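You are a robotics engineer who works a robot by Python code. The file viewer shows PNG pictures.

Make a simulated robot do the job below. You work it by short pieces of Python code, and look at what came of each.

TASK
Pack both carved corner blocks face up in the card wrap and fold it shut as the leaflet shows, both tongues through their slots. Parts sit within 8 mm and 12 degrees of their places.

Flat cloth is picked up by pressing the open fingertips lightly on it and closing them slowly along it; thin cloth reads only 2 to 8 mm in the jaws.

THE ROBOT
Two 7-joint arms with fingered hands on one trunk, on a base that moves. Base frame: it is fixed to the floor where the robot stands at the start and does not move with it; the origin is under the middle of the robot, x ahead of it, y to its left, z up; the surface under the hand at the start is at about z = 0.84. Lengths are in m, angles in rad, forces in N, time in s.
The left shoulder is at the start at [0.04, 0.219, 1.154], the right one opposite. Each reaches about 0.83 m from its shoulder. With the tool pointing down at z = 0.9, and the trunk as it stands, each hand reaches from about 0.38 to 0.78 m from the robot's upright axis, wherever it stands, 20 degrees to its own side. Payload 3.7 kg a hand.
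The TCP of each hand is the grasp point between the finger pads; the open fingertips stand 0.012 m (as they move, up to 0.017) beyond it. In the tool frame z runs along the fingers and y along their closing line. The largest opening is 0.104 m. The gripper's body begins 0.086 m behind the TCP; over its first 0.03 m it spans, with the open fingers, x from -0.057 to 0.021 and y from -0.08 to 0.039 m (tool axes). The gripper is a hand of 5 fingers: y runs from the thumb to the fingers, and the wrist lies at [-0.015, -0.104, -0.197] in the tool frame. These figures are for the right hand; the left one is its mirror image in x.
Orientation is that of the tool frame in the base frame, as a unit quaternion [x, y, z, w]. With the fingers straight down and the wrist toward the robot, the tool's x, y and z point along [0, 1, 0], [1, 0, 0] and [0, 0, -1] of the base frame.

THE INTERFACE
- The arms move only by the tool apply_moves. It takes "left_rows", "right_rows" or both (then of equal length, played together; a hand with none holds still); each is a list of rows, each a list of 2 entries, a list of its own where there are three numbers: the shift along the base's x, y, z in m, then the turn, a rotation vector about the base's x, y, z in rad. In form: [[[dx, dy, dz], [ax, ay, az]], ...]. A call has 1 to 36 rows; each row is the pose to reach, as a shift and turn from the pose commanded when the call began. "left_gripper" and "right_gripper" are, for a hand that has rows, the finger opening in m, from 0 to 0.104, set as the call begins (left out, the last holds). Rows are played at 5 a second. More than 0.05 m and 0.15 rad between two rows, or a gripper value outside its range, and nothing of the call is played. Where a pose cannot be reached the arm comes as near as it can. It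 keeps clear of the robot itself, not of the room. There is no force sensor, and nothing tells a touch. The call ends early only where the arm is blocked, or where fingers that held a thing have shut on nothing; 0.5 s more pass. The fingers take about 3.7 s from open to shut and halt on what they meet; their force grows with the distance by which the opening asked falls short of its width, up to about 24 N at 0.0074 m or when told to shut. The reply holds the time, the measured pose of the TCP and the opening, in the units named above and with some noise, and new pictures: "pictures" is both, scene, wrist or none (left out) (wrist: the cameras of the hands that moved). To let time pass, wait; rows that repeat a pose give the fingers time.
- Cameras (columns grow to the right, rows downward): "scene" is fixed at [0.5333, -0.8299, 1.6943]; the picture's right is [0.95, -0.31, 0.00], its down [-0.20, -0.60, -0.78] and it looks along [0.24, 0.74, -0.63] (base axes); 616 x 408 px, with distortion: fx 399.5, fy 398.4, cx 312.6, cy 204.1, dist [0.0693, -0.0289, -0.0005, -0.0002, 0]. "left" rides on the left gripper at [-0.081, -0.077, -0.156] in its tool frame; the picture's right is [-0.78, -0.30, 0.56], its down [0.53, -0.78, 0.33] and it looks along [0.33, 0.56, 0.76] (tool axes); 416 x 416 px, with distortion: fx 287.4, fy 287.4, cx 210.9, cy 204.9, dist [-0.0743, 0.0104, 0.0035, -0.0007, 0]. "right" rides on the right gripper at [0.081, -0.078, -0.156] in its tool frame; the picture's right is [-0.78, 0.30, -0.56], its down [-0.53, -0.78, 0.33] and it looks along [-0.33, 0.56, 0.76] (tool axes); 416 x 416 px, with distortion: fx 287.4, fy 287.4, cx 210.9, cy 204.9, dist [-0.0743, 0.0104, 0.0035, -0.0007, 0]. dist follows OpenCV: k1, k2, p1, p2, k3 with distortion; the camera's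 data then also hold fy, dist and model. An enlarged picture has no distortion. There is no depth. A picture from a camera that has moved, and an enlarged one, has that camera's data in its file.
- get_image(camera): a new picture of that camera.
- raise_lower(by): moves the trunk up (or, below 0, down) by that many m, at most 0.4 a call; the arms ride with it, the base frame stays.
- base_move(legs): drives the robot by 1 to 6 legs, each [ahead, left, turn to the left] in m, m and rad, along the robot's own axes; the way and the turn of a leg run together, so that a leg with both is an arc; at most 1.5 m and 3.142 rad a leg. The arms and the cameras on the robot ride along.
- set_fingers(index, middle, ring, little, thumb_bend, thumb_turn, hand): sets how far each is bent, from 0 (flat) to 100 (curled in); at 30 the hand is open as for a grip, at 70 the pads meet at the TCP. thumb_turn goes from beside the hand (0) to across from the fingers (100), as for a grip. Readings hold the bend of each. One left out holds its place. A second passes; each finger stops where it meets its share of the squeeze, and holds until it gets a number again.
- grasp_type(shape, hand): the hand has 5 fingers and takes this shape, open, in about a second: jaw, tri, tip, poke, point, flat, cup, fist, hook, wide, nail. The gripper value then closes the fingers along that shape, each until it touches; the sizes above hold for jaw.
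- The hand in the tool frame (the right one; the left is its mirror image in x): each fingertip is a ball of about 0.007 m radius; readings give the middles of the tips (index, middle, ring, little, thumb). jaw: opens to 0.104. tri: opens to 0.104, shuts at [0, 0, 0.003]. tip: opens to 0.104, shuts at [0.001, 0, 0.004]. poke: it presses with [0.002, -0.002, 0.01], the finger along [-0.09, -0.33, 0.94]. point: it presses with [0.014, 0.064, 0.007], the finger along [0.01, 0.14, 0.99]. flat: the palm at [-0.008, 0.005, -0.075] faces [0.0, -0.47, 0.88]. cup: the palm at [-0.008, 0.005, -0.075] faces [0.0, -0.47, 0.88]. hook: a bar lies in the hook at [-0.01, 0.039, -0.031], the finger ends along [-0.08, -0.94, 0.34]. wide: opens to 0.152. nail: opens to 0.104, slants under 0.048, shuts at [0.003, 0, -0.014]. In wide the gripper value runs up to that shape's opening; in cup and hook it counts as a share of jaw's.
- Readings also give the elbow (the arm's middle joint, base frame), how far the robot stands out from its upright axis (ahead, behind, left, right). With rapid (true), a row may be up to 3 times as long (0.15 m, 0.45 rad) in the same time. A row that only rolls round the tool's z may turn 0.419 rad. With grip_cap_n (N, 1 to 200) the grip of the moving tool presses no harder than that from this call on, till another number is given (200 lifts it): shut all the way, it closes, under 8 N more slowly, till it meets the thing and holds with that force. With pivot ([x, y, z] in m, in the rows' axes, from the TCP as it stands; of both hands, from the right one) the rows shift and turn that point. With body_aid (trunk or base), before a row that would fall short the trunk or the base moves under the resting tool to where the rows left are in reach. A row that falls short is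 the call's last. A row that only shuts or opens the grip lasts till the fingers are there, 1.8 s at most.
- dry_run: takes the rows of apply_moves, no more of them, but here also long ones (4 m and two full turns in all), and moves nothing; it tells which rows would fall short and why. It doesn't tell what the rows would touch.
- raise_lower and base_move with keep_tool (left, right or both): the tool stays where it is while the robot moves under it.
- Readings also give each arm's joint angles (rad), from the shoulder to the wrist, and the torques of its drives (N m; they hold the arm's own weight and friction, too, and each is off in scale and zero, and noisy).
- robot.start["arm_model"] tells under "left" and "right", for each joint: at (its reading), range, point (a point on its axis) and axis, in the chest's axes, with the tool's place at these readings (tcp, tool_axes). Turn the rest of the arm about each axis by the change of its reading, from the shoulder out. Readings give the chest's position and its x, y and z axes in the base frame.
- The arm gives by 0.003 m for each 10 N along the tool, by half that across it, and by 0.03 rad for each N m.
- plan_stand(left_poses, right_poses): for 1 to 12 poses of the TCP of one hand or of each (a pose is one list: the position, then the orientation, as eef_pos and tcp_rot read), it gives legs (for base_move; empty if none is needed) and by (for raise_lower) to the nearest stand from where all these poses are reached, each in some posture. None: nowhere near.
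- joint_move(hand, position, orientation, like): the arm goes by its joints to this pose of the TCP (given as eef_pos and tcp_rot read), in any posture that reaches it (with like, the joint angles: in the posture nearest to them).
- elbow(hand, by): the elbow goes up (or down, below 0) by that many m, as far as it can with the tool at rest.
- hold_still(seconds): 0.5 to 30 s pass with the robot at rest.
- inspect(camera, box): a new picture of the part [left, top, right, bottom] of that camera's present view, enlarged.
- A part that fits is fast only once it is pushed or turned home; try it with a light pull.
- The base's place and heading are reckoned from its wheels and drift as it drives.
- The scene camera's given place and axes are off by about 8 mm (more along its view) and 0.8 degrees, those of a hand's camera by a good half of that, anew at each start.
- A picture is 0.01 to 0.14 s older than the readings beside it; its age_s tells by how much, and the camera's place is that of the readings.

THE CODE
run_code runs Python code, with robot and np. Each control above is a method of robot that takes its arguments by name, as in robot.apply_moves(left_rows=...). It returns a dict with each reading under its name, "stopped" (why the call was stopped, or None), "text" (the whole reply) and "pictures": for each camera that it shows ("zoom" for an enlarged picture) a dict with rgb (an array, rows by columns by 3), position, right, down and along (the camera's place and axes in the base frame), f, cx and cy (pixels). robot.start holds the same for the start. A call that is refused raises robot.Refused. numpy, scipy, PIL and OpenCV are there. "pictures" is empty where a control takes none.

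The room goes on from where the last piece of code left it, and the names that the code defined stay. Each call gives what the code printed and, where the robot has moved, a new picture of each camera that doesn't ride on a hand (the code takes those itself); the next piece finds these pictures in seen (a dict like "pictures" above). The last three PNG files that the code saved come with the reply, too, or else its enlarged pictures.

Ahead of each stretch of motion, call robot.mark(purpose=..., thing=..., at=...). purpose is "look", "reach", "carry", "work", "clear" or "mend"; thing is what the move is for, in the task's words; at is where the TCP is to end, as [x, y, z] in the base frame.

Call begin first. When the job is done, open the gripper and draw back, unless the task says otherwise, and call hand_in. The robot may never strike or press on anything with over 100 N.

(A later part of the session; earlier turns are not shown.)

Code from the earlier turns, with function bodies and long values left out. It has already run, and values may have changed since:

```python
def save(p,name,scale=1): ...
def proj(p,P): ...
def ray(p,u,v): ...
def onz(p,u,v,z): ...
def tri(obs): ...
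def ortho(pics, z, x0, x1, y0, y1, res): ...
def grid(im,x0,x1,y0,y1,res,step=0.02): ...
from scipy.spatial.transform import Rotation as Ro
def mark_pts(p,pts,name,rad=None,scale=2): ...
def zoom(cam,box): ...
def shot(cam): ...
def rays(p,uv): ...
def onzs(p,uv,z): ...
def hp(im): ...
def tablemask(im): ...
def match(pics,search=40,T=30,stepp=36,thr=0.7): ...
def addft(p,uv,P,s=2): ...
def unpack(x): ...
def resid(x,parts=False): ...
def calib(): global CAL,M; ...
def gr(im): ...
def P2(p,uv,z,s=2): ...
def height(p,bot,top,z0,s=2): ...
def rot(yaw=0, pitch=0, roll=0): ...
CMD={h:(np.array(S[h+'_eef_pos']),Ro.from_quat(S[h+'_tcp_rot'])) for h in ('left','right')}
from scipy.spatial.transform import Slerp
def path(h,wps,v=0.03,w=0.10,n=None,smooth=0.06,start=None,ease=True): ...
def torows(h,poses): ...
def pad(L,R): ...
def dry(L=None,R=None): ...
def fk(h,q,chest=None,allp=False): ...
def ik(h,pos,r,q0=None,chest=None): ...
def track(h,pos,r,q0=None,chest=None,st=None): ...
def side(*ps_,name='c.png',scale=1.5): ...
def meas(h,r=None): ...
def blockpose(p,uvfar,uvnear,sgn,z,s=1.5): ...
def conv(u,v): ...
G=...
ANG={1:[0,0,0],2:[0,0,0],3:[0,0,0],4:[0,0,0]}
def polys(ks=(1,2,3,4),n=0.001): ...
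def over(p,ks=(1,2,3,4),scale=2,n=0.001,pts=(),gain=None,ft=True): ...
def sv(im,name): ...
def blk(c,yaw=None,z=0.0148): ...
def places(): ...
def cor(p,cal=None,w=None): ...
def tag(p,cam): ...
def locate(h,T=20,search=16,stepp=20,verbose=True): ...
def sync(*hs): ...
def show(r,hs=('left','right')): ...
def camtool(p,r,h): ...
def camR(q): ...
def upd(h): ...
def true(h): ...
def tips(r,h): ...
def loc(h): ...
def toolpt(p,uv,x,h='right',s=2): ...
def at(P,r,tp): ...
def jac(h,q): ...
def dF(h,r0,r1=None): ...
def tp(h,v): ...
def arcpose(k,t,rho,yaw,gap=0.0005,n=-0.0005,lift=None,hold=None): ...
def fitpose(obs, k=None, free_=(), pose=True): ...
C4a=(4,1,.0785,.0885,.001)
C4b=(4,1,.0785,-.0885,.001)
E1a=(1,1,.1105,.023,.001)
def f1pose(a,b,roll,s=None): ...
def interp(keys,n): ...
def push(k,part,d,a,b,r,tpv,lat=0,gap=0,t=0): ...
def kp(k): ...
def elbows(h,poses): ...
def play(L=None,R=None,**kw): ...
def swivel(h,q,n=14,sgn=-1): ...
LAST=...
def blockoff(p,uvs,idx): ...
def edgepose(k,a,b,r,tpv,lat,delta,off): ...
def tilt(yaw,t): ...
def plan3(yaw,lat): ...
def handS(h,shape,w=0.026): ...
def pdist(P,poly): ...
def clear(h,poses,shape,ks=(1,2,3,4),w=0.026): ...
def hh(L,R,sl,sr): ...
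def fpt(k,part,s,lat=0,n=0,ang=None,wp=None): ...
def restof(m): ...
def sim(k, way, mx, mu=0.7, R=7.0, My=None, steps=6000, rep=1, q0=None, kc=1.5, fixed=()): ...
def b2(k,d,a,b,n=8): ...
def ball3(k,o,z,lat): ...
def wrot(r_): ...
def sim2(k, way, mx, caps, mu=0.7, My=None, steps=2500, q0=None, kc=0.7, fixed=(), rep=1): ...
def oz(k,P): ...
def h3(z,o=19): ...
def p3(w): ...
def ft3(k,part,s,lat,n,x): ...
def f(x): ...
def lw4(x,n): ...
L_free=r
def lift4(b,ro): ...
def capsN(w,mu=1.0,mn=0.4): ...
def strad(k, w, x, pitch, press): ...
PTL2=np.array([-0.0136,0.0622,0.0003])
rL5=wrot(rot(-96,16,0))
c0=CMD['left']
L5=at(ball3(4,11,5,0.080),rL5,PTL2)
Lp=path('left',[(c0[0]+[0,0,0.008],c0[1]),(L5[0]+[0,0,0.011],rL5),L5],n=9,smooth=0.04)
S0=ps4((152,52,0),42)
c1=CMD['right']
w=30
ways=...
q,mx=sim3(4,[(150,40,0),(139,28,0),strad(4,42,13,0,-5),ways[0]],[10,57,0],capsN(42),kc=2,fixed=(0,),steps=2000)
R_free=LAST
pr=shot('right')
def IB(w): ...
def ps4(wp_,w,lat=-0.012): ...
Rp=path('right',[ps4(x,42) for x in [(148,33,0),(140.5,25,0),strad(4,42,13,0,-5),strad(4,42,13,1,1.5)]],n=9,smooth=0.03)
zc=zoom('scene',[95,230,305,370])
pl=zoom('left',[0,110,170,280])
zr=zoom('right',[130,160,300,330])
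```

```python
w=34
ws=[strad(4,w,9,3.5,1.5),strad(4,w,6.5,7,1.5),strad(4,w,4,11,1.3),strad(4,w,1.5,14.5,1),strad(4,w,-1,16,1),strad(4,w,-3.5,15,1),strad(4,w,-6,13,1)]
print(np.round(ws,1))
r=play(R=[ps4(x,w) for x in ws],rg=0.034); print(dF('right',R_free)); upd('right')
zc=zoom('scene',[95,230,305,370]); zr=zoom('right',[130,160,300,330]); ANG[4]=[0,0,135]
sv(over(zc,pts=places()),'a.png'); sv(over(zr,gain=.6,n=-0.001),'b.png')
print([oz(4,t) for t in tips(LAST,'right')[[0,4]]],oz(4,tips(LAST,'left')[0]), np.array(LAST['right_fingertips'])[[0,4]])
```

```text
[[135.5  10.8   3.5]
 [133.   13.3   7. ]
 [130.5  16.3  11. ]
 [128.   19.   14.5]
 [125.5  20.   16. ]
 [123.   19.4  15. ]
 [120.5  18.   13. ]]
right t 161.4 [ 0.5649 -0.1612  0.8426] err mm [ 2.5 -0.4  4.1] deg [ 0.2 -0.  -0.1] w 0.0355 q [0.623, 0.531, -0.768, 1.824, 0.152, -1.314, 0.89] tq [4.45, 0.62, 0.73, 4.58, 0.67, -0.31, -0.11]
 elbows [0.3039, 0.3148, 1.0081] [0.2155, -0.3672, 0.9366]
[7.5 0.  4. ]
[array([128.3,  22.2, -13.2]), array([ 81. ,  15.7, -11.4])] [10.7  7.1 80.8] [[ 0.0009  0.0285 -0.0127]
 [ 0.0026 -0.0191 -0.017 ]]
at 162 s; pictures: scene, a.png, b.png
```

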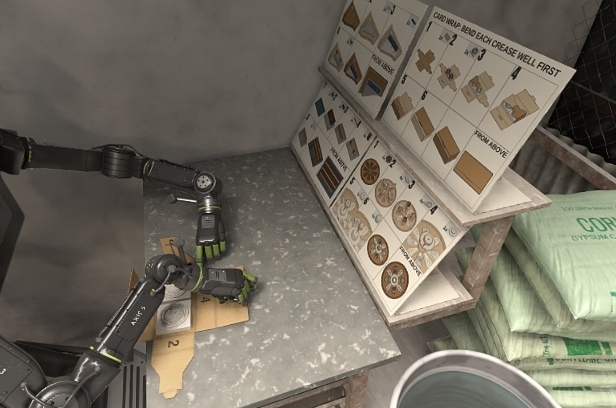

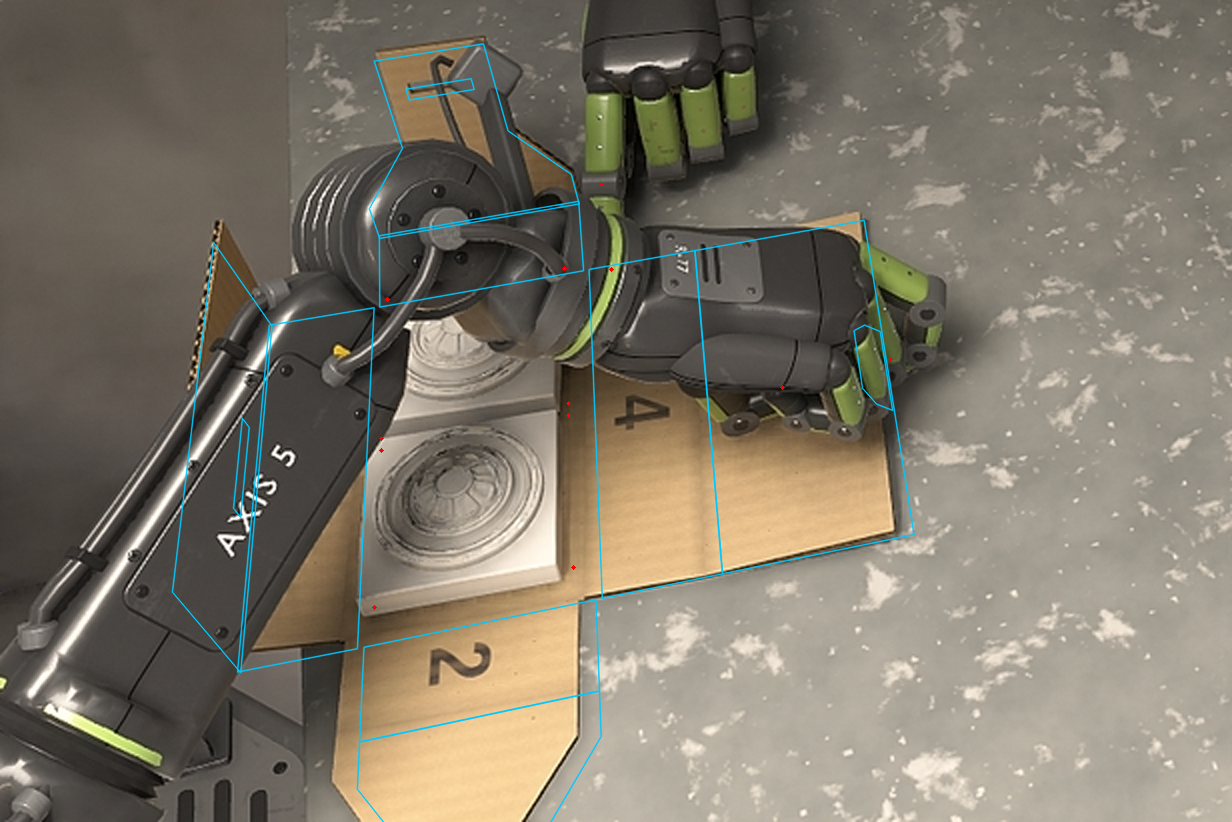

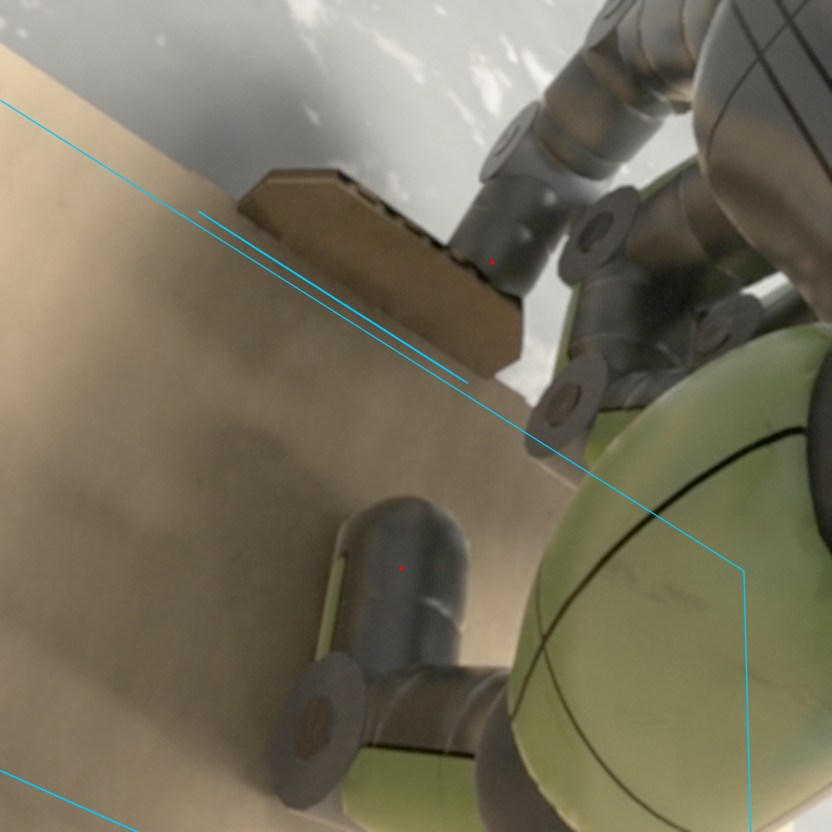

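```python
loc('right'); zr=zoom('right',[130,160,300,330]); pr=shot('right'); ANG[4]=[0,5,95]
fitpose([(zc,(893,530),C4b),(zc,(859,212),C4a),(zc,(584,595),(4,0,0,-0.0885,0.001)),(zc,(485,37),E1a),(zr,(337,178),(4,2,0.016,0.0162,0.001)),(zr,(521,303),(4,2,0.016,-0.0162,0.001)),(zr,(521,357),(4,2,0.009,-0.0223,0.001)),(zr,(270,180),(4,2,0.009,0.0223,0.001))],k=4,free_=(1,2))
print([oz(4,t) for t in tips(LAST,'right')[[0,4]]], oz(4,fpt(4,2,0)))
sv(over(zr,gain=.6),'b.png')
```

```text
right locate n 105 mm [-1.  -0.1 -1.2] deg [-0.03 -0.03  0.04] med res 0.05
right t 161.4 [ 0.5643 -0.1622  0.8424] err mm [ 1.9 -1.4  4. ] deg [ 0.1 -0.1 -0.1] w 0.0355 q [0.623, 0.531, -0.768, 1.824, 0.152, -1.314, 0.89] tq [4.45, 0.62, 0.73, 4.58, 0.67, -0.31, -0.11]
 tips [[0.5892, -0.1632, 0.8612], [0.5421, -0.158, 0.8546]]
WP [ 0.4119 -0.1321 -6.2709] ang [ 0.   6.  83.5] res [ 0.1  0.1  0.4 -0.  -0.4  0.3 -0.1  0.2 -0.4 -0.5  0.3  0.8  0.3 -0.2 -0.6 -0.5]
[array([132.1,  21.6, -11.6]), array([ 84.8,  15.1, -11.5])] [126.1   8.2  -0. ]
at 162 s; pictures: b.png
```

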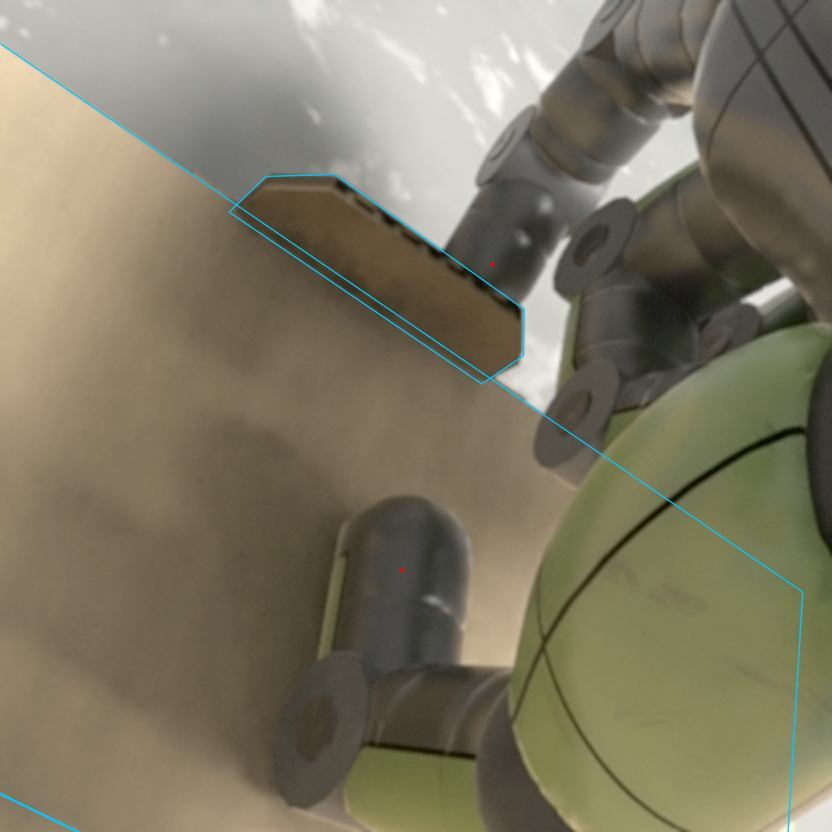

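```python
sync('right')
def ps4b(x,z,P,y): return at(ball3(4,126.5+x,z,-0.0115),wrot(rot(0,P)),np.array([0.001,y/1e3,-0.0129]))
Rp=[ps4b(2.6,20.5,15,25.5),ps4b(1,19.5,17.5,25.5),ps4b(-1,19,19,25.5),ps4b(-3.5,18.3,18.5,25.5),ps4b(-5.5,17.3,17,25.5)]
hh([CMD['left']]*5,Rp,'point','nail'); clear('right',Rp,'nail',ks=(1,3),w=0.03)
r=play(R=Rp,rg=0.028); print(dF('right',R_free)); upd('right')
zc=zoom('scene',[95,230,305,370]); zr=zoom('right',[130,160,300,330]); ANG[4]=[0,0,135]
sv(over(zc,pts=places()),'a.png'); sv(over(zr,gain=.6,ks=()),'b.png')
print([oz(4,t) for t in tips(LAST,'right')[[0,4]]],oz(4,tips(LAST,'left')[0]), np.array(LAST['right_fingertips'])[[0,4]])
```

```text
hands [50, 48, 48, 49, 50]
 clear 1 [31, 28, 27, 27, 27]
 clear 3 [93, 82, 74, 74, 78]
 clear tab [3, 0, -1, -1, -1]
right t 163.5 [ 0.5581 -0.1588  0.8434] err mm [0.6 1.8 6.3] deg [0.  0.  0.4] w 0.0322 q [0.588, 0.538, -0.789, 1.871, 0.045, -1.311, 0.963] tq [-0.24, 0.55, -2.24, 1.59, 2.37, -1.48, -0.22]
 elbows [0.306, 0.3127, 1.0059] [0.2053, -0.3688, 0.9313]
[10.4 -0.2 13.5]
[array([118.6,  24.2,  -9.8]), array([77.5, 13.8, -9.4])] [11.   7.8 77.4] [[ 0.002   0.0216 -0.0141]
 [ 0.0027 -0.0208 -0.0162]]
at 163 s; pictures: scene, a.png, b.png
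```

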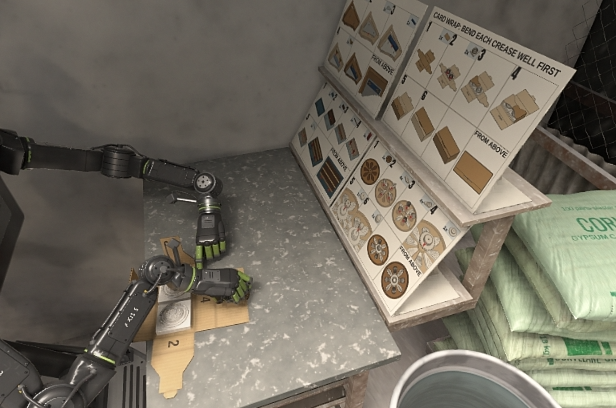

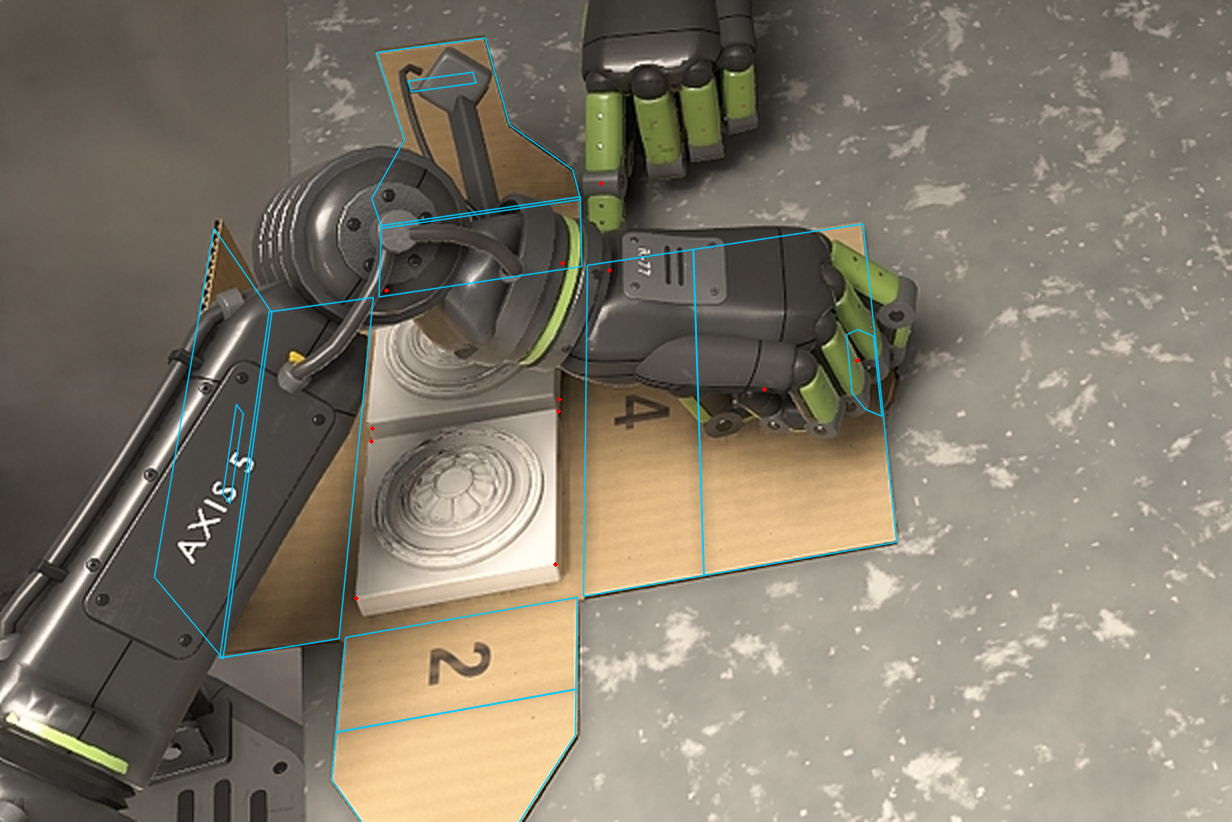

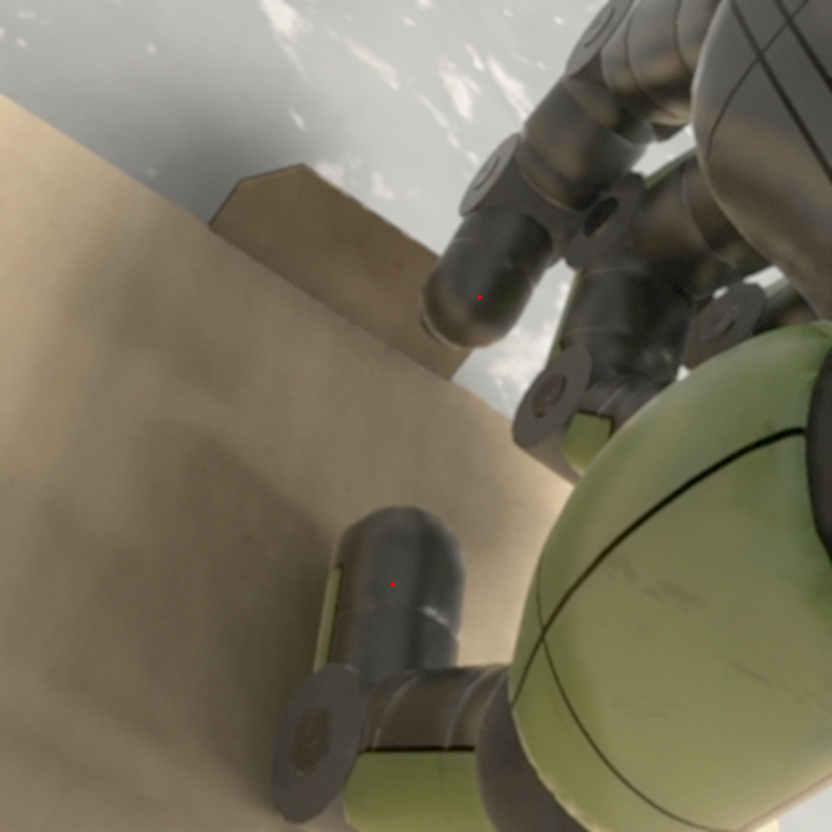

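```python
from scipy.optimize import brentq
ANG[4]=[0,0,48]
fitpose([(zc,(897,541),C4b),(zc,(863,224),C4a),(zc,(584,595),(4,0,0,-0.0885,0.001)),(zr,(302,167),(4,2,0.016,0.0162,0.001)),(zr,(241,181),(4,2,0.009,0.0223,0.001))],k=4,free_=(1,2))
def tz(P,w,ty=None):
    P=np.radians(P); h=lambda y,z: y*np.sin(P)-z*np.cos(P)
    return h(w/2+6.8,-14.0)-min(h(-(w/2+28),-9.7),h(-(w/2+0.5),-6.5))+1
def pst(k,x,z,w,press,lat,yaw):
    P=brentq(lambda P:tz(P,w)-z,-15,30); c=(G[k]['h']+G[k]['top'][-1][0])*1e3
    return at(ball3(k,c+x,z-press,lat),wrot(rot(yaw,P)),np.array([0.0015,w/2e3+0.0068,-0.014]))
print([(P,round(tz(P,34),1)) for P in (0,2,4,6,8,10,12,14,17)],tz(17,28))
sync('right')
Rp=[pst(4,x,z,34,pr_,-0.011,0) for x,z,pr_ in [(-4,24,0.5),(3,24,0.5),(11,23,0.5),(18,21,0.5),(22,16,0.8),(21,11,1),(19,9.5,1.5)]]
robot.mark(purpose='mend',thing='tongue of flap 4',at=Rp[-1][0].tolist())
r=play(R=Rp[:3],rg=0.034); print(dF('right',R_free)); upd('right')
zc=zoom('scene',[95,230,305,370]); zr=zoom('right',[130,160,300,330])
sv(over(zc,pts=places()),'a.png'); sv(over(zr,gain=.6),'b.png')
print([oz(4,t) for t in tips(LAST,'right')[[0,4]]], np.array(LAST['right_fingertips'])[[0,4]])
```

```text
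WP [ 0.4122 -0.1321 -6.2794] ang [ 0.   0.1 64. ] res [-0.   0.2  0.2 -0.3 -0.1  0.3  0.2 -0.1 -0.4  0.1]
[(0, np.float64(8.5)), (2, np.float64(9.9)), (4, np.float64(11.4)), (6, np.float64(12.8)), (8, np.float64(14.8)), (10, np.float64(17.2)), (12, np.float64(19.5)), (14, np.float64(21.8)), (17, np.float64(25.2))] 23.473053507228922
right t 164.6 [ 0.569  -0.1619  0.8456] err mm [-6.6  0.8  3.3] deg [0.7 0.4 0.4] w 0.041 q [0.632, 0.517, -0.777, 1.803, 0.115, -1.307, 0.925] tq [1.93, 1.78, -0.47, -1.46, 0.12, 0.18, -0.08]
 elbows [0.307, 0.3137, 1.0093] [0.2184, -0.3621, 0.9346]
[-11.2  -0.2  19.6]
[array([131.2,  24.3, -10.4]), array([ 77.3,  10.8, -10.2])] [[ 0.0017  0.0234 -0.0138]
 [ 0.0021 -0.0322 -0.0143]]
at 165 s; pictures: scene, a.png, b.png
```

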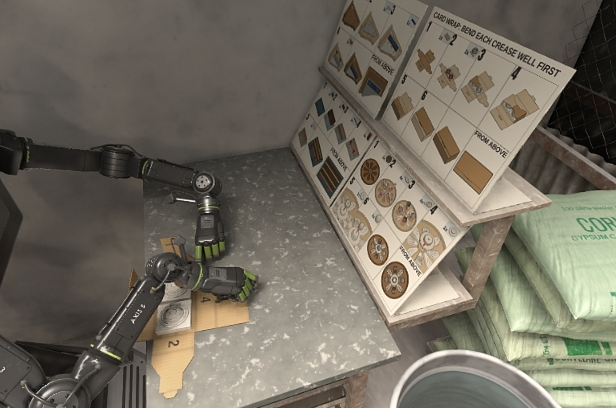

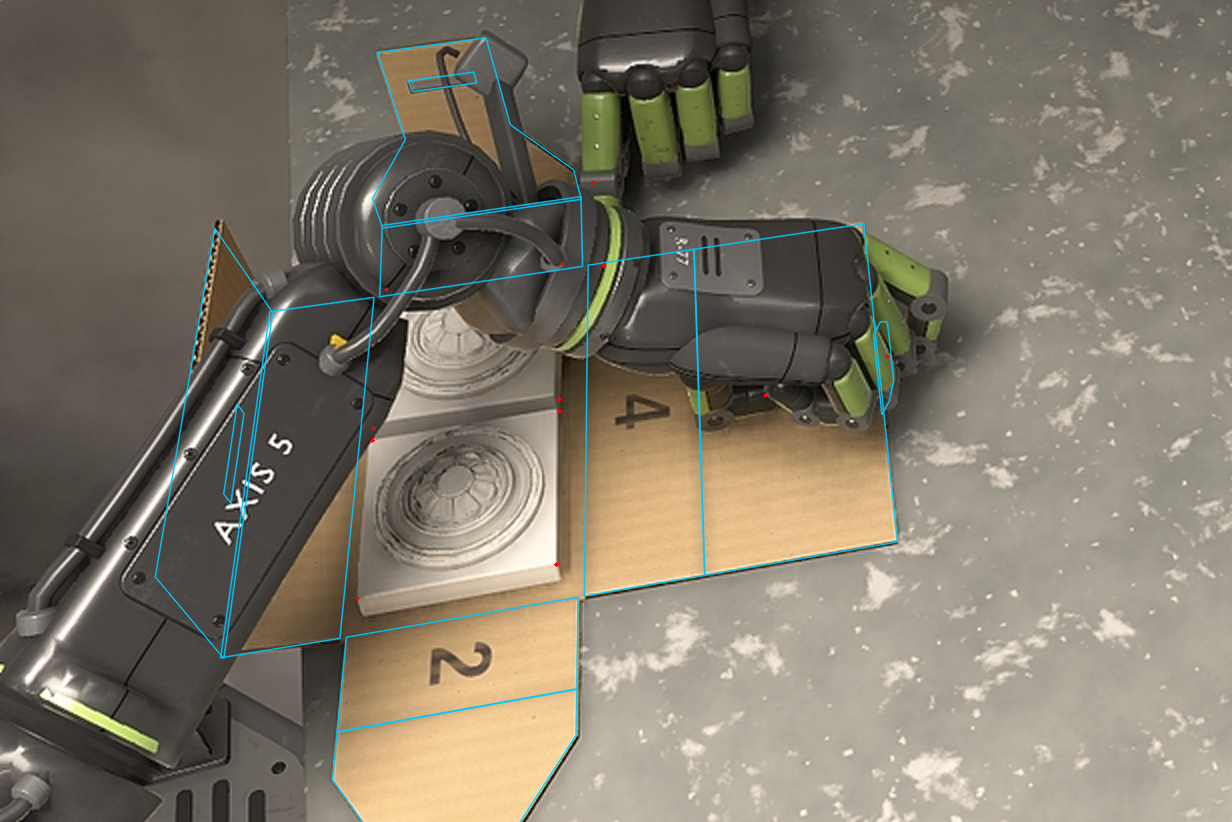

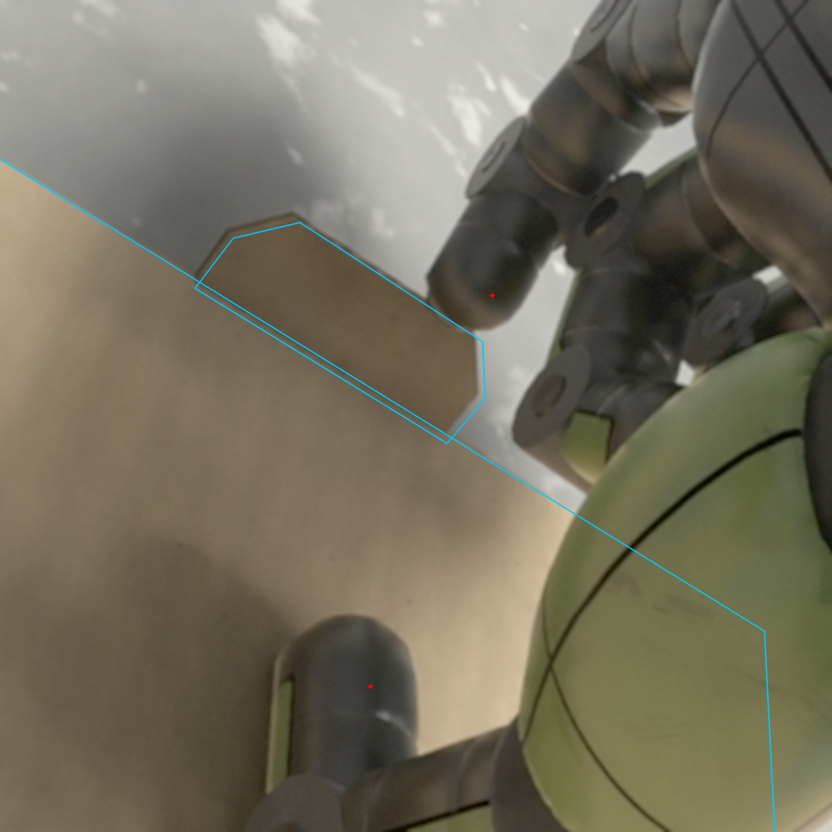

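```python
Rp=[pst(4,x,z,40,pr_,-0.010,0) for x,z,pr_ in [(10,23,-3),(15,22,-3),(19,17,-2),(19,13,-0.5),(17,11,1.5)]]
r=play(R=Rp,rg=0.040); print(dF('right',R_free)); upd('right')
zc=zoom('scene',[95,230,305,370]); zr=zoom('right',[130,160,300,330])
sv(over(zc,pts=places()),'a.png'); sv(over(zr,gain=.6),'b.png')
print([oz(4,t) for t in tips(LAST,'right')[[0,4]]], np.array(LAST['right_fingertips'])[[0,4]])
```

```text
right t 168.4 [ 0.5709 -0.1601  0.8356] err mm [-4.   1.5  1.9] deg [0.4 0.  0.3] w 0.0415 q [0.723, 0.464, -0.752, 1.676, 0.316, -1.422, 0.82] tq [2.47, 1.61, -0.44, -1.65, -0.44, 0.08, -0.15]
 elbows [0.307, 0.3137, 1.0093] [0.2405, -0.3503, 0.9445]
[-8.3  1.1 19.4]
[array([137.9,  12.3,  -8.3]), array([81.3,  9.6, -9.2])] [[ 0.0016  0.025  -0.0147]
 [ 0.001  -0.0317 -0.015 ]]
at 169 s; pictures: scene, a.png, b.png
```

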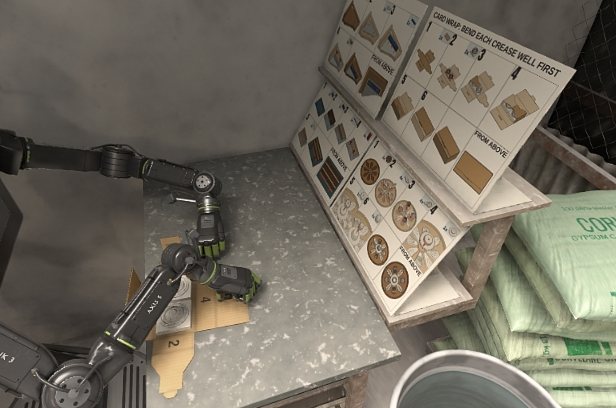

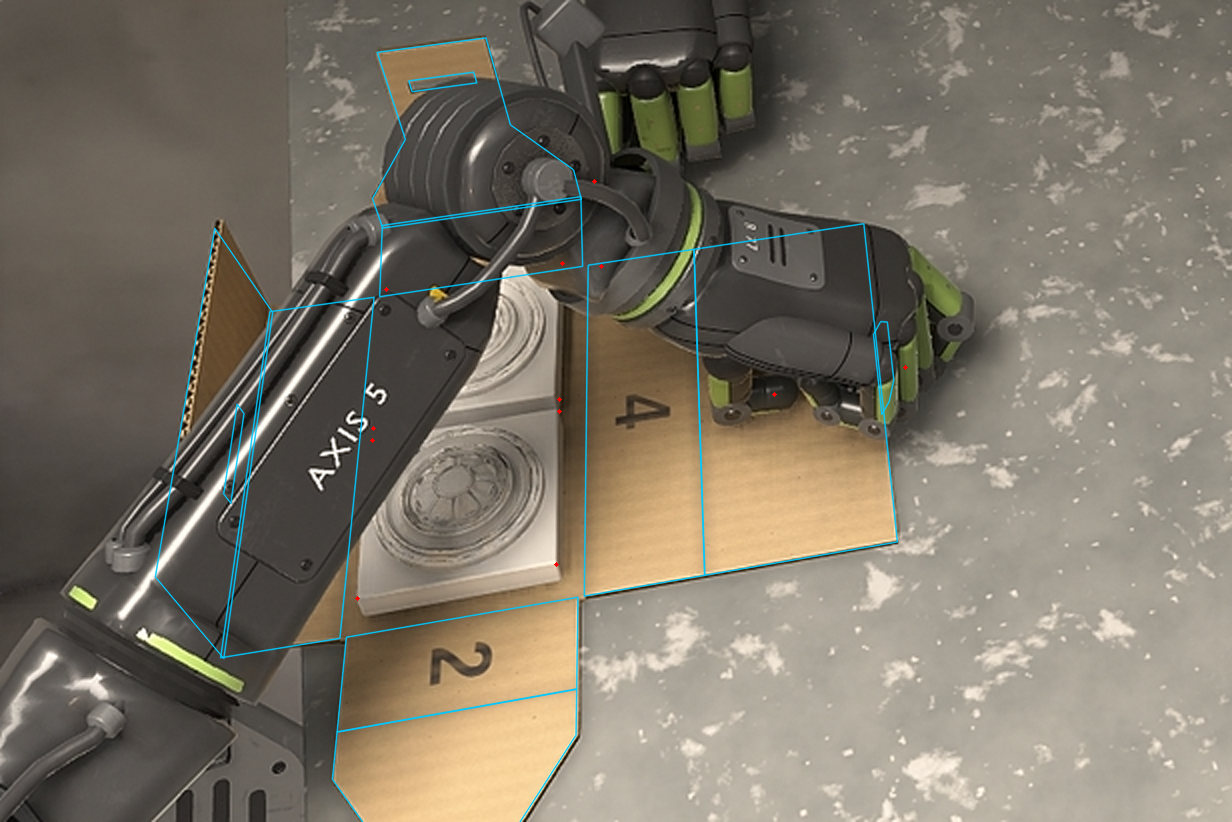

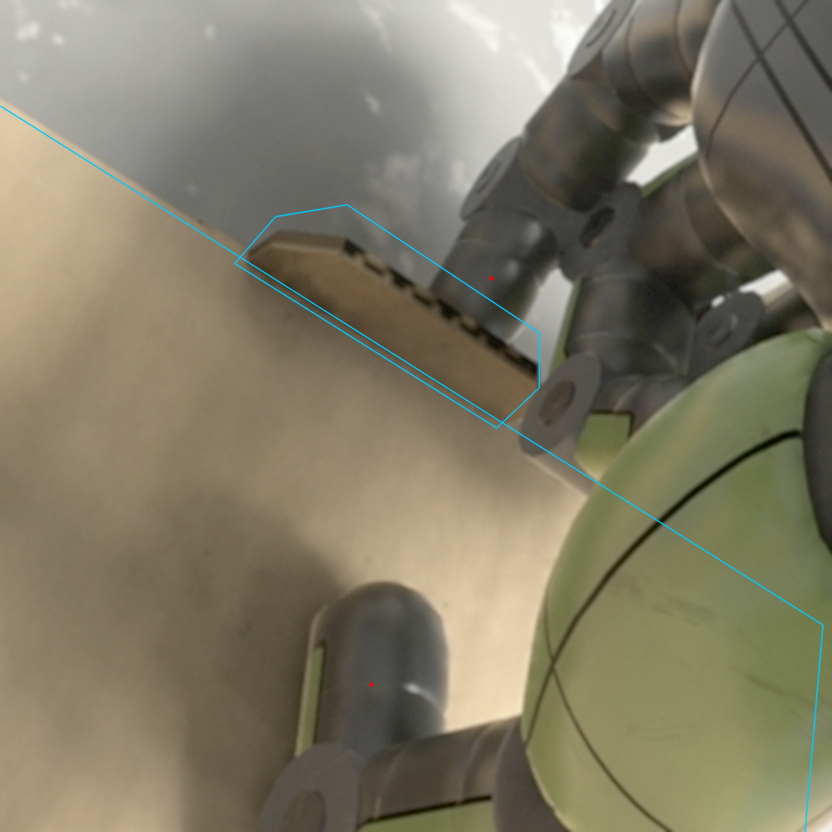

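```python
print(np.array(LAST['right_fingertips']), np.array(R_free['right_fingertips']))
robot.mark(purpose='work',thing='tongue of flap 4',at=pst(4,-7,8.5,25,1,-0.0125,0)[0].tolist())
r=play(R=[pst(4,x,z,w,1.0,-0.0125,0) for x,z,w in [(6,13.5,36),(2,15.5,31),(-1.5,16.5,30)]],rg=0.030); print(dF('right',R_free)); upd('right')
zc=zoom('scene',[95,230,305,370]); zr=zoom('right',[130,160,300,330]); ANG[4]=[0,0,115]
sv(over(zc,pts=places()),'a.png'); sv(over(zr,gain=.6,ks=()),'b.png')
print([oz(4,t) for t in tips(LAST,'right')[[0,4]]], np.array(LAST['right_fingertips'])[[0,4]])
```

```text
[[ 0.0016  0.025  -0.0147]
 [-0.0083 -0.0042 -0.0486]
 [-0.0252 -0.0064 -0.0569]
 [-0.0373 -0.0078 -0.0622]
 [ 0.001  -0.0317 -0.015 ]] [[ 0.0013  0.0276 -0.0144]
 [-0.0091 -0.0036 -0.0463]
 [-0.0252 -0.0066 -0.0548]
 [-0.0363 -0.0081 -0.0618]
 [ 0.0023 -0.0286 -0.0151]]
right t 169.7 [ 0.5669 -0.1605  0.8364] err mm [ 3.7  2.3 -1.1] deg [ 0.7 -0.2  0. ] w 0.0281 q [0.644, 0.504, -0.761, 1.789, 0.185, -1.365, 0.894] tq [0.33, 1.33, -1.25, 1.31, 1.48, -2.28, -0.36]
 elbows [0.3044, 0.3106, 1.0081] [0.2225, -0.361, 0.9362]
[12.3  3.1 11. ]
[array([126.9,  13.7,  -9.9]), array([86.7, 10.5, -9.4])] [[ 0.002   0.0224 -0.0132]
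 [ 0.0025 -0.0178 -0.017 ]]
at 170 s; pictures: scene, a.png, b.png
```

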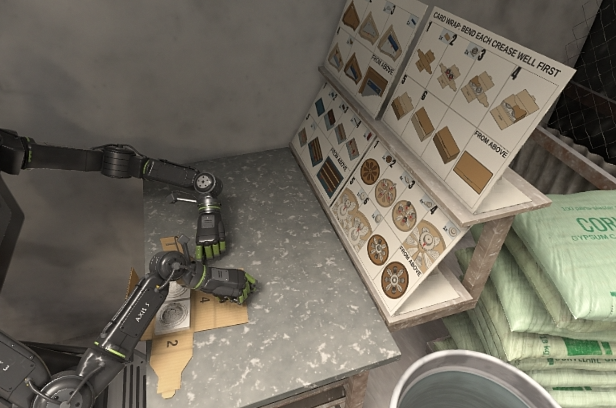

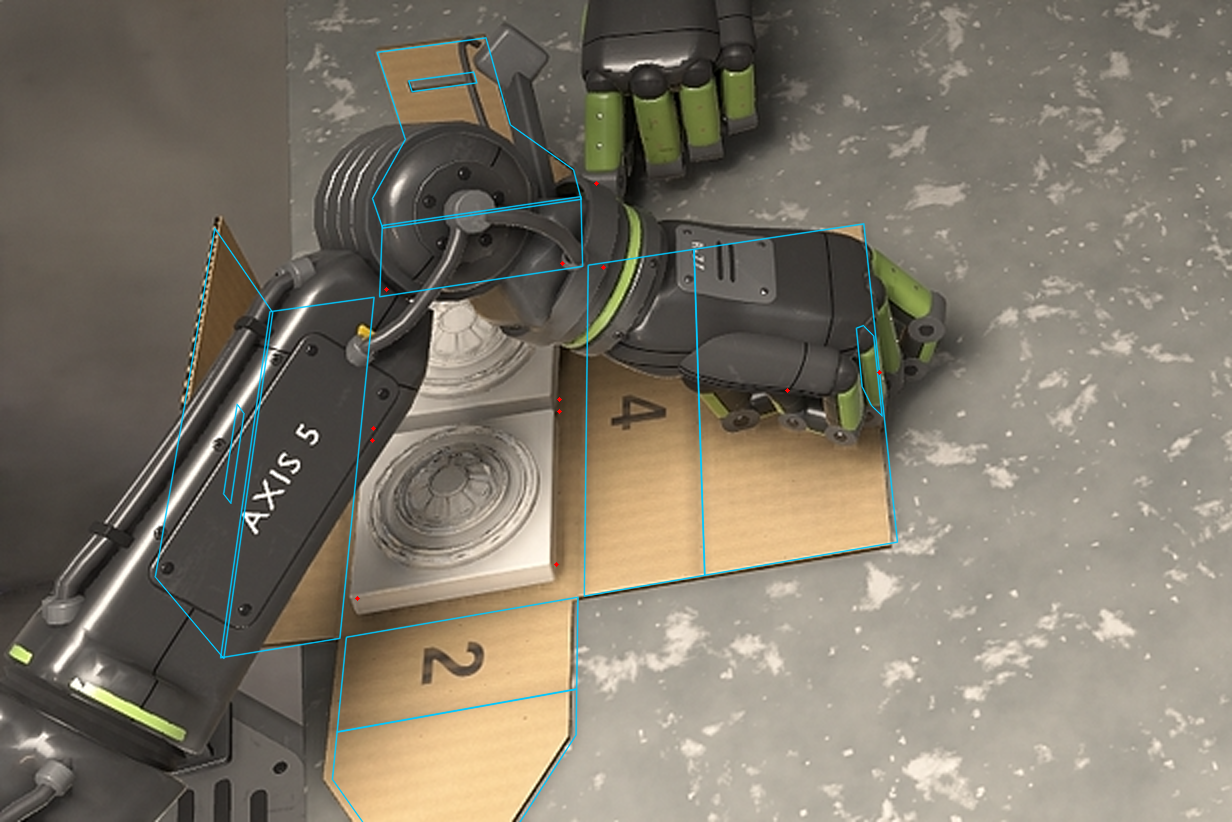

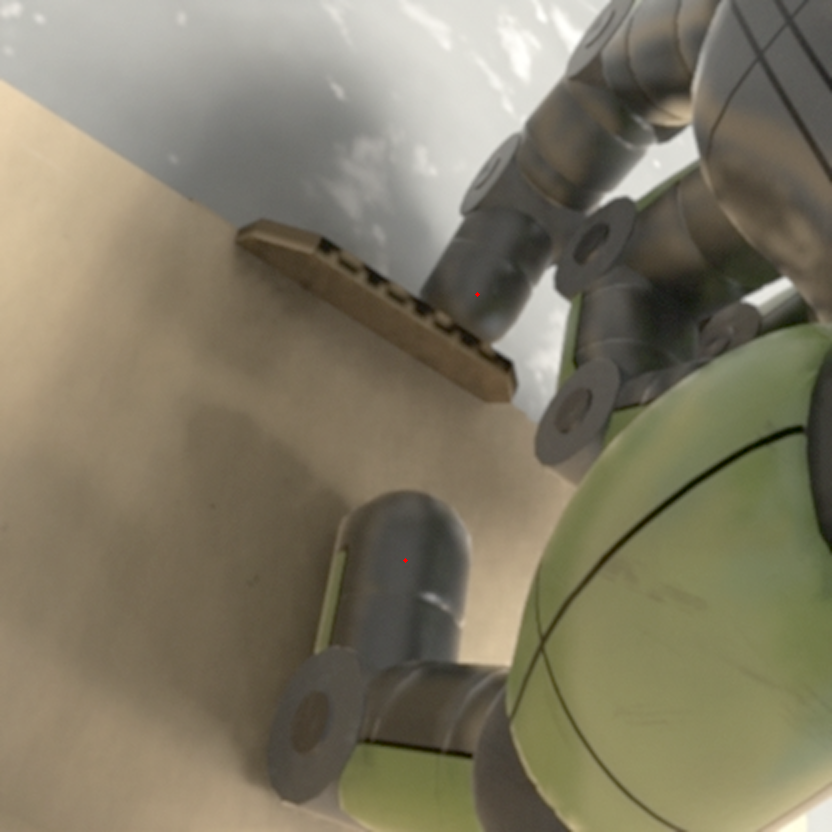

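```python
fitpose([(zc,(891,542),C4b),(zc,(862,225),C4a),(zc,(580,595),(4,0,0,-0.0885,0.001)),(zr,(318,252),(4,2,0.016,0.0162,0.001)),(zr,(507,374),(4,2,0.016,-0.0162,0.001))],k=4,free_=(2,))
r=play(R=[pst(4,x,z,w,0.5,-0.0125,0) for x,z,w in [(-3.5,16,25),(-6,15.3,20)]],rg=0.020); print(dF('right',R_free)); upd('right')
zc=zoom('scene',[95,230,305,370]); zr=zoom('right',[130,160,300,330]); ANG[4]=[0,0,140]
sv(over(zc,pts=places()),'a.png'); sv(over(zr,gain=.6,ks=()),'b.png')
print([oz(4,t) for t in tips(LAST,'right')[[0,4]]], np.array(LAST['right_fingertips'])[[0,4]])
```

```text
WP [ 0.411  -0.1313 -6.7459] ang [  0.    0.  115.7] res [ 0.5  0.8  0.1 -0.1 -0.5  0.4 -0.9 -0.6  0.1  0.1]
right t 170.6 [ 0.5598 -0.1612  0.8346] err mm [-2.6  2.1 -2.9] deg [ 0.5  0.1 -0.2] w 0.0176 q [0.628, 0.508, -0.764, 1.803, 0.162, -1.365, 0.909] tq [2.14, 2.01, -0.29, 0.69, 0.39, -0.94, -0.26]
 elbows [0.3083, 0.3114, 1.0081] [0.2172, -0.36, 0.9317]
[ 1.5  2.4 12.9]
[array([113.6,  15.1,  -9.3]), array([ 88.4,  11. , -10.7])] [[ 0.0044  0.0129 -0.017 ]
 [ 0.003  -0.0126 -0.0176]]
at 171 s; pictures: scene, a.png, b.png
```

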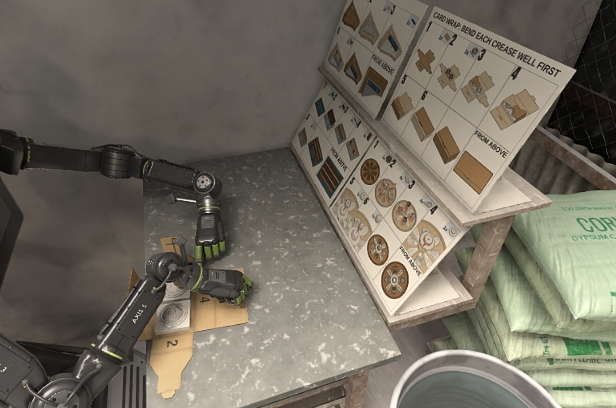

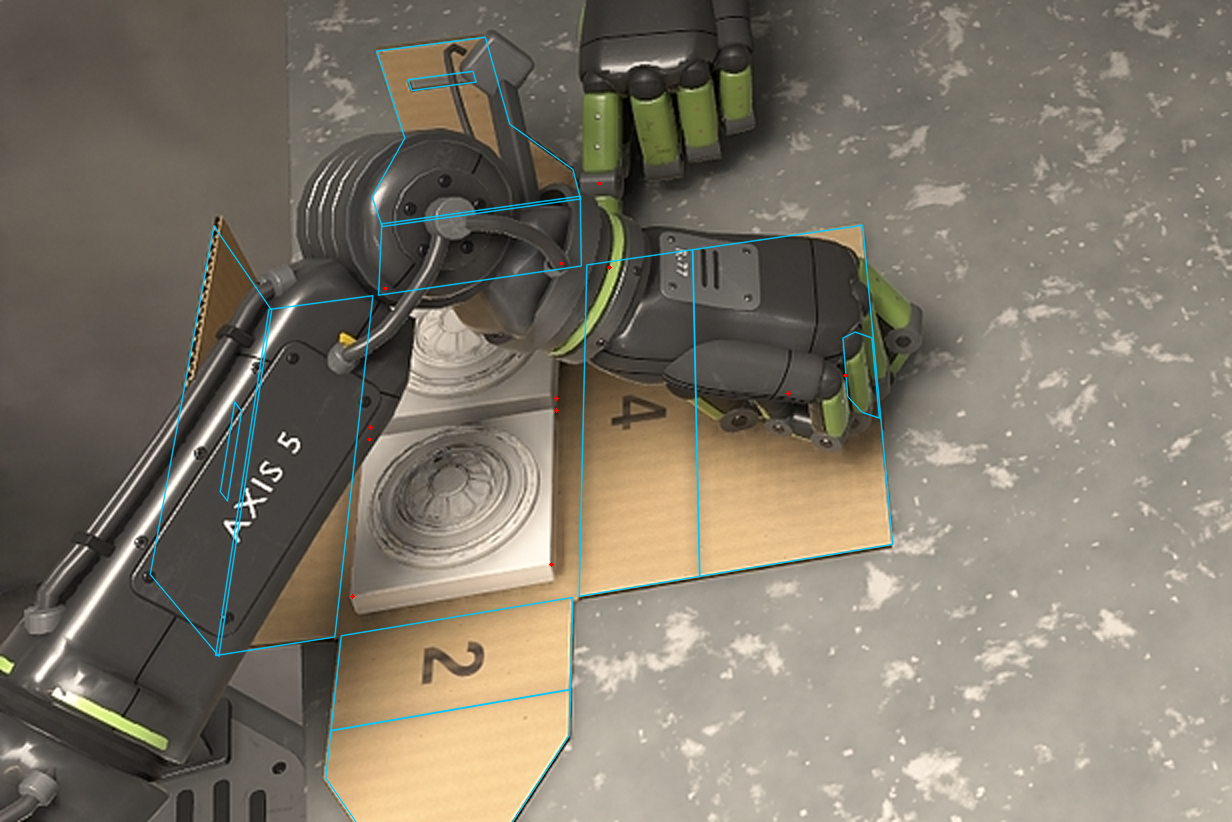

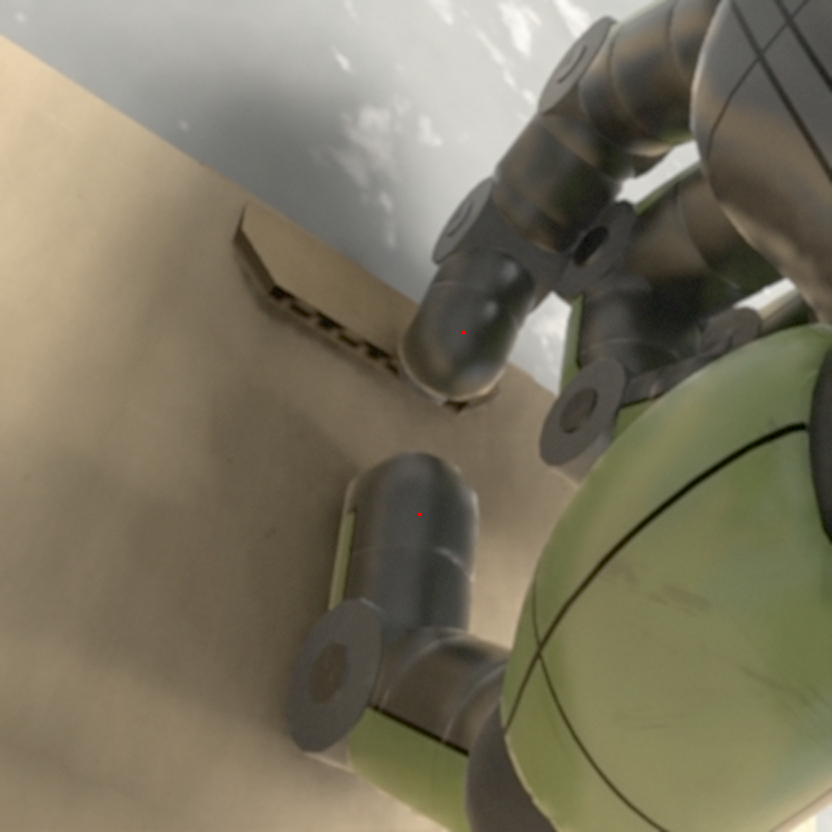

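```python
fitpose([(zr,(277,285),(4,2,0.016,0.0162,-0.001)),(zr,(241,229),(4,2,0.009,0.0223,-0.001))],k=4,free_=(2,),pose=False)
r=play(R=[pst(4,x,z,w,p_,-0.0125,0) for x,z,w,p_ in [(-4,13,24,0),(-4,10.5,24,0),(-4.5,8.5,24,0),(-4.5,7.2,24,0)]],rg=0.024); print(dF('right',R_free)); upd('right')
zr=zoom('right',[130,160,300,330]); ANG[4]=[0,0,170]
sv(over(zr,gain=.6,n=-0.001),'b.png')
print([oz(4,t) for t in tips(LAST,'right')[[0,4]]], np.array(LAST['right_fingertips'])[[0,4]])
```

```text
WP [ 0.411  -0.1313 -6.7459] ang [  0.    0.  160.4] res [-1.8 -1.6 -1.8 -1.3]
right t 172.2 [ 0.5583 -0.1627  0.833 ] err mm [-0.2  0.1 -0.6] deg [ 0.5 -1.2  0.2] w 0.0255 q [0.733, 0.471, -0.749, 1.679, 0.379, -1.482, 0.82] tq [1.56, 1.34, -0.87, 0.29, 0.62, -1.63, -0.27]
 elbows [0.3048, 0.3116, 1.0091] [0.2434, -0.3484, 0.9517]
[ 6.4  2.7 13. ]
[array([120.3,   9.7, -10. ]), array([ 84.8,   9.2, -11.2])] [[ 0.0031  0.0164 -0.0172]
 [ 0.002  -0.0191 -0.0159]]
at 172 s; pictures: scene, b.png
```

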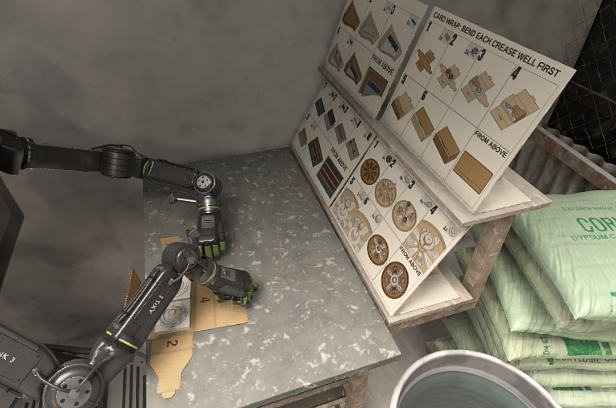

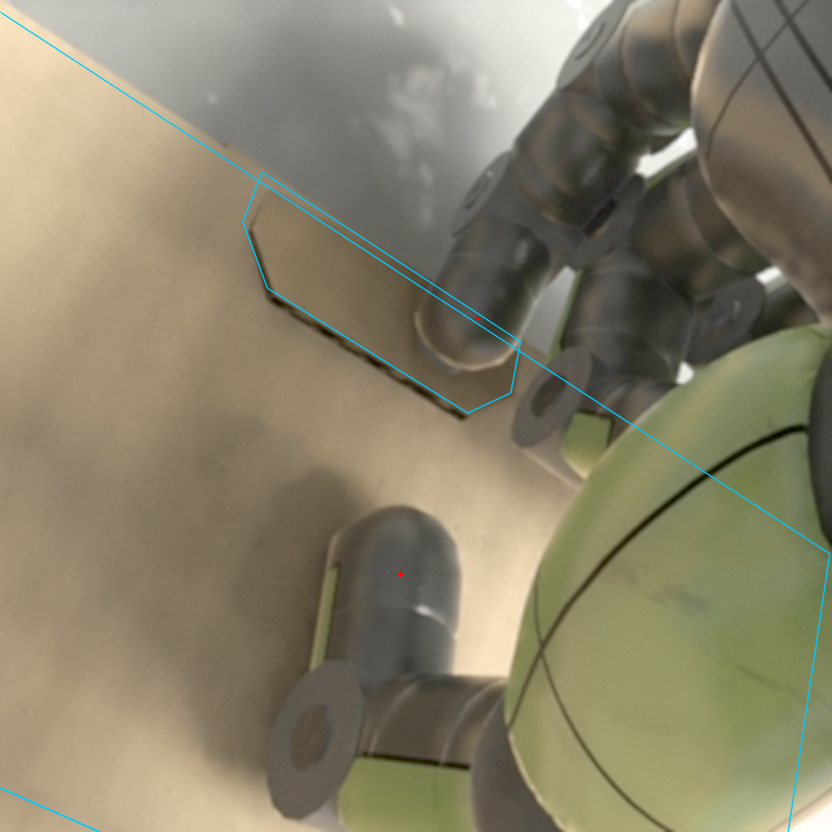

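```python
I70=np.array([0.001,0.0415,0.003])
def pi4(o,z,P,lat=0.005): return at(ball3(4,o,z,lat),wrot(rot(0,P)),I70)
c1=CMD['right']; E=pi4(143,38,-16)
Rp=[(c1[0]+[0.001,0,0.007],c1[1])]; Rp+=path('right',[(c1[0]+[0.004,0.003,0.028],wrot(rot(0,-5))),E],n=7,start=Rp[0],ease=False)
hh([CMD['left']]*8,Rp,'point','nail')
robot.mark(purpose='reach',thing='flap 4',at=E[0].tolist())
r=play(R=Rp,rg=0.07); loc('right'); R_free=LAST
zc=zoom('scene',[95,230,305,370]); pr=shot('right'); pl=shot('left'); ANG[4]=[0,15,100]
sv(over(zc,pts=places()),'a.png'); side(over(pl,gain=.7),over(pr,gain=.7),name='b.png',scale=1)
print([oz(4,t) for t in tips(LAST,'right')[[0,4]]], np.array(LAST['right_fingertips']),oz(4,tips(LAST,'left')[0]))
```

```text
hands [66, 75, 83, 89, 95, 96, 98, 100]
right t 174.9 [ 0.5586 -0.1451  0.8798] err mm [ -3.3  -0.  -12.1] deg [ 0.4  0.  -0.1] w 0.0704 q [0.927, 0.356, -0.7, 1.491, 0.583, -1.744, 0.726] tq [10.64, 0.05, 2.8, 4.69, -0.33, 0.6, -0.07]
 elbows [0.3046, 0.3127, 1.0088] [0.2908, -0.3162, 0.9844]
right locate n 128 mm [-0.5  0.6  0.2] deg [-0.09 -0.    0.16] med res 0.05
right t 174.9 [ 0.559 -0.145  0.88 ] err mm [ -2.9   0.1 -11.9] deg [ 0.3 -0.1  0. ] w 0.0704 q [0.927, 0.356, -0.7, 1.491, 0.583, -1.744, 0.726] tq [10.64, 0.05, 2.8, 4.69, -0.33, 0.6, -0.07]
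 tips [[0.5981, -0.1492, 0.8653], [0.5175, -0.1405, 0.8903]]
[array([140.5,  25.7,   4.1]), array([59.3, 50.7,  3.3])] [[ 0.0003  0.0419  0.0033]
 [-0.0081 -0.0036 -0.0471]
 [-0.025  -0.0077 -0.0546]
 [-0.0359 -0.0078 -0.0617]
 [-0.0003 -0.043   0.0016]] [10.6  6.9 78.3]
at 175 s; pictures: scene, a.png, b.png
```

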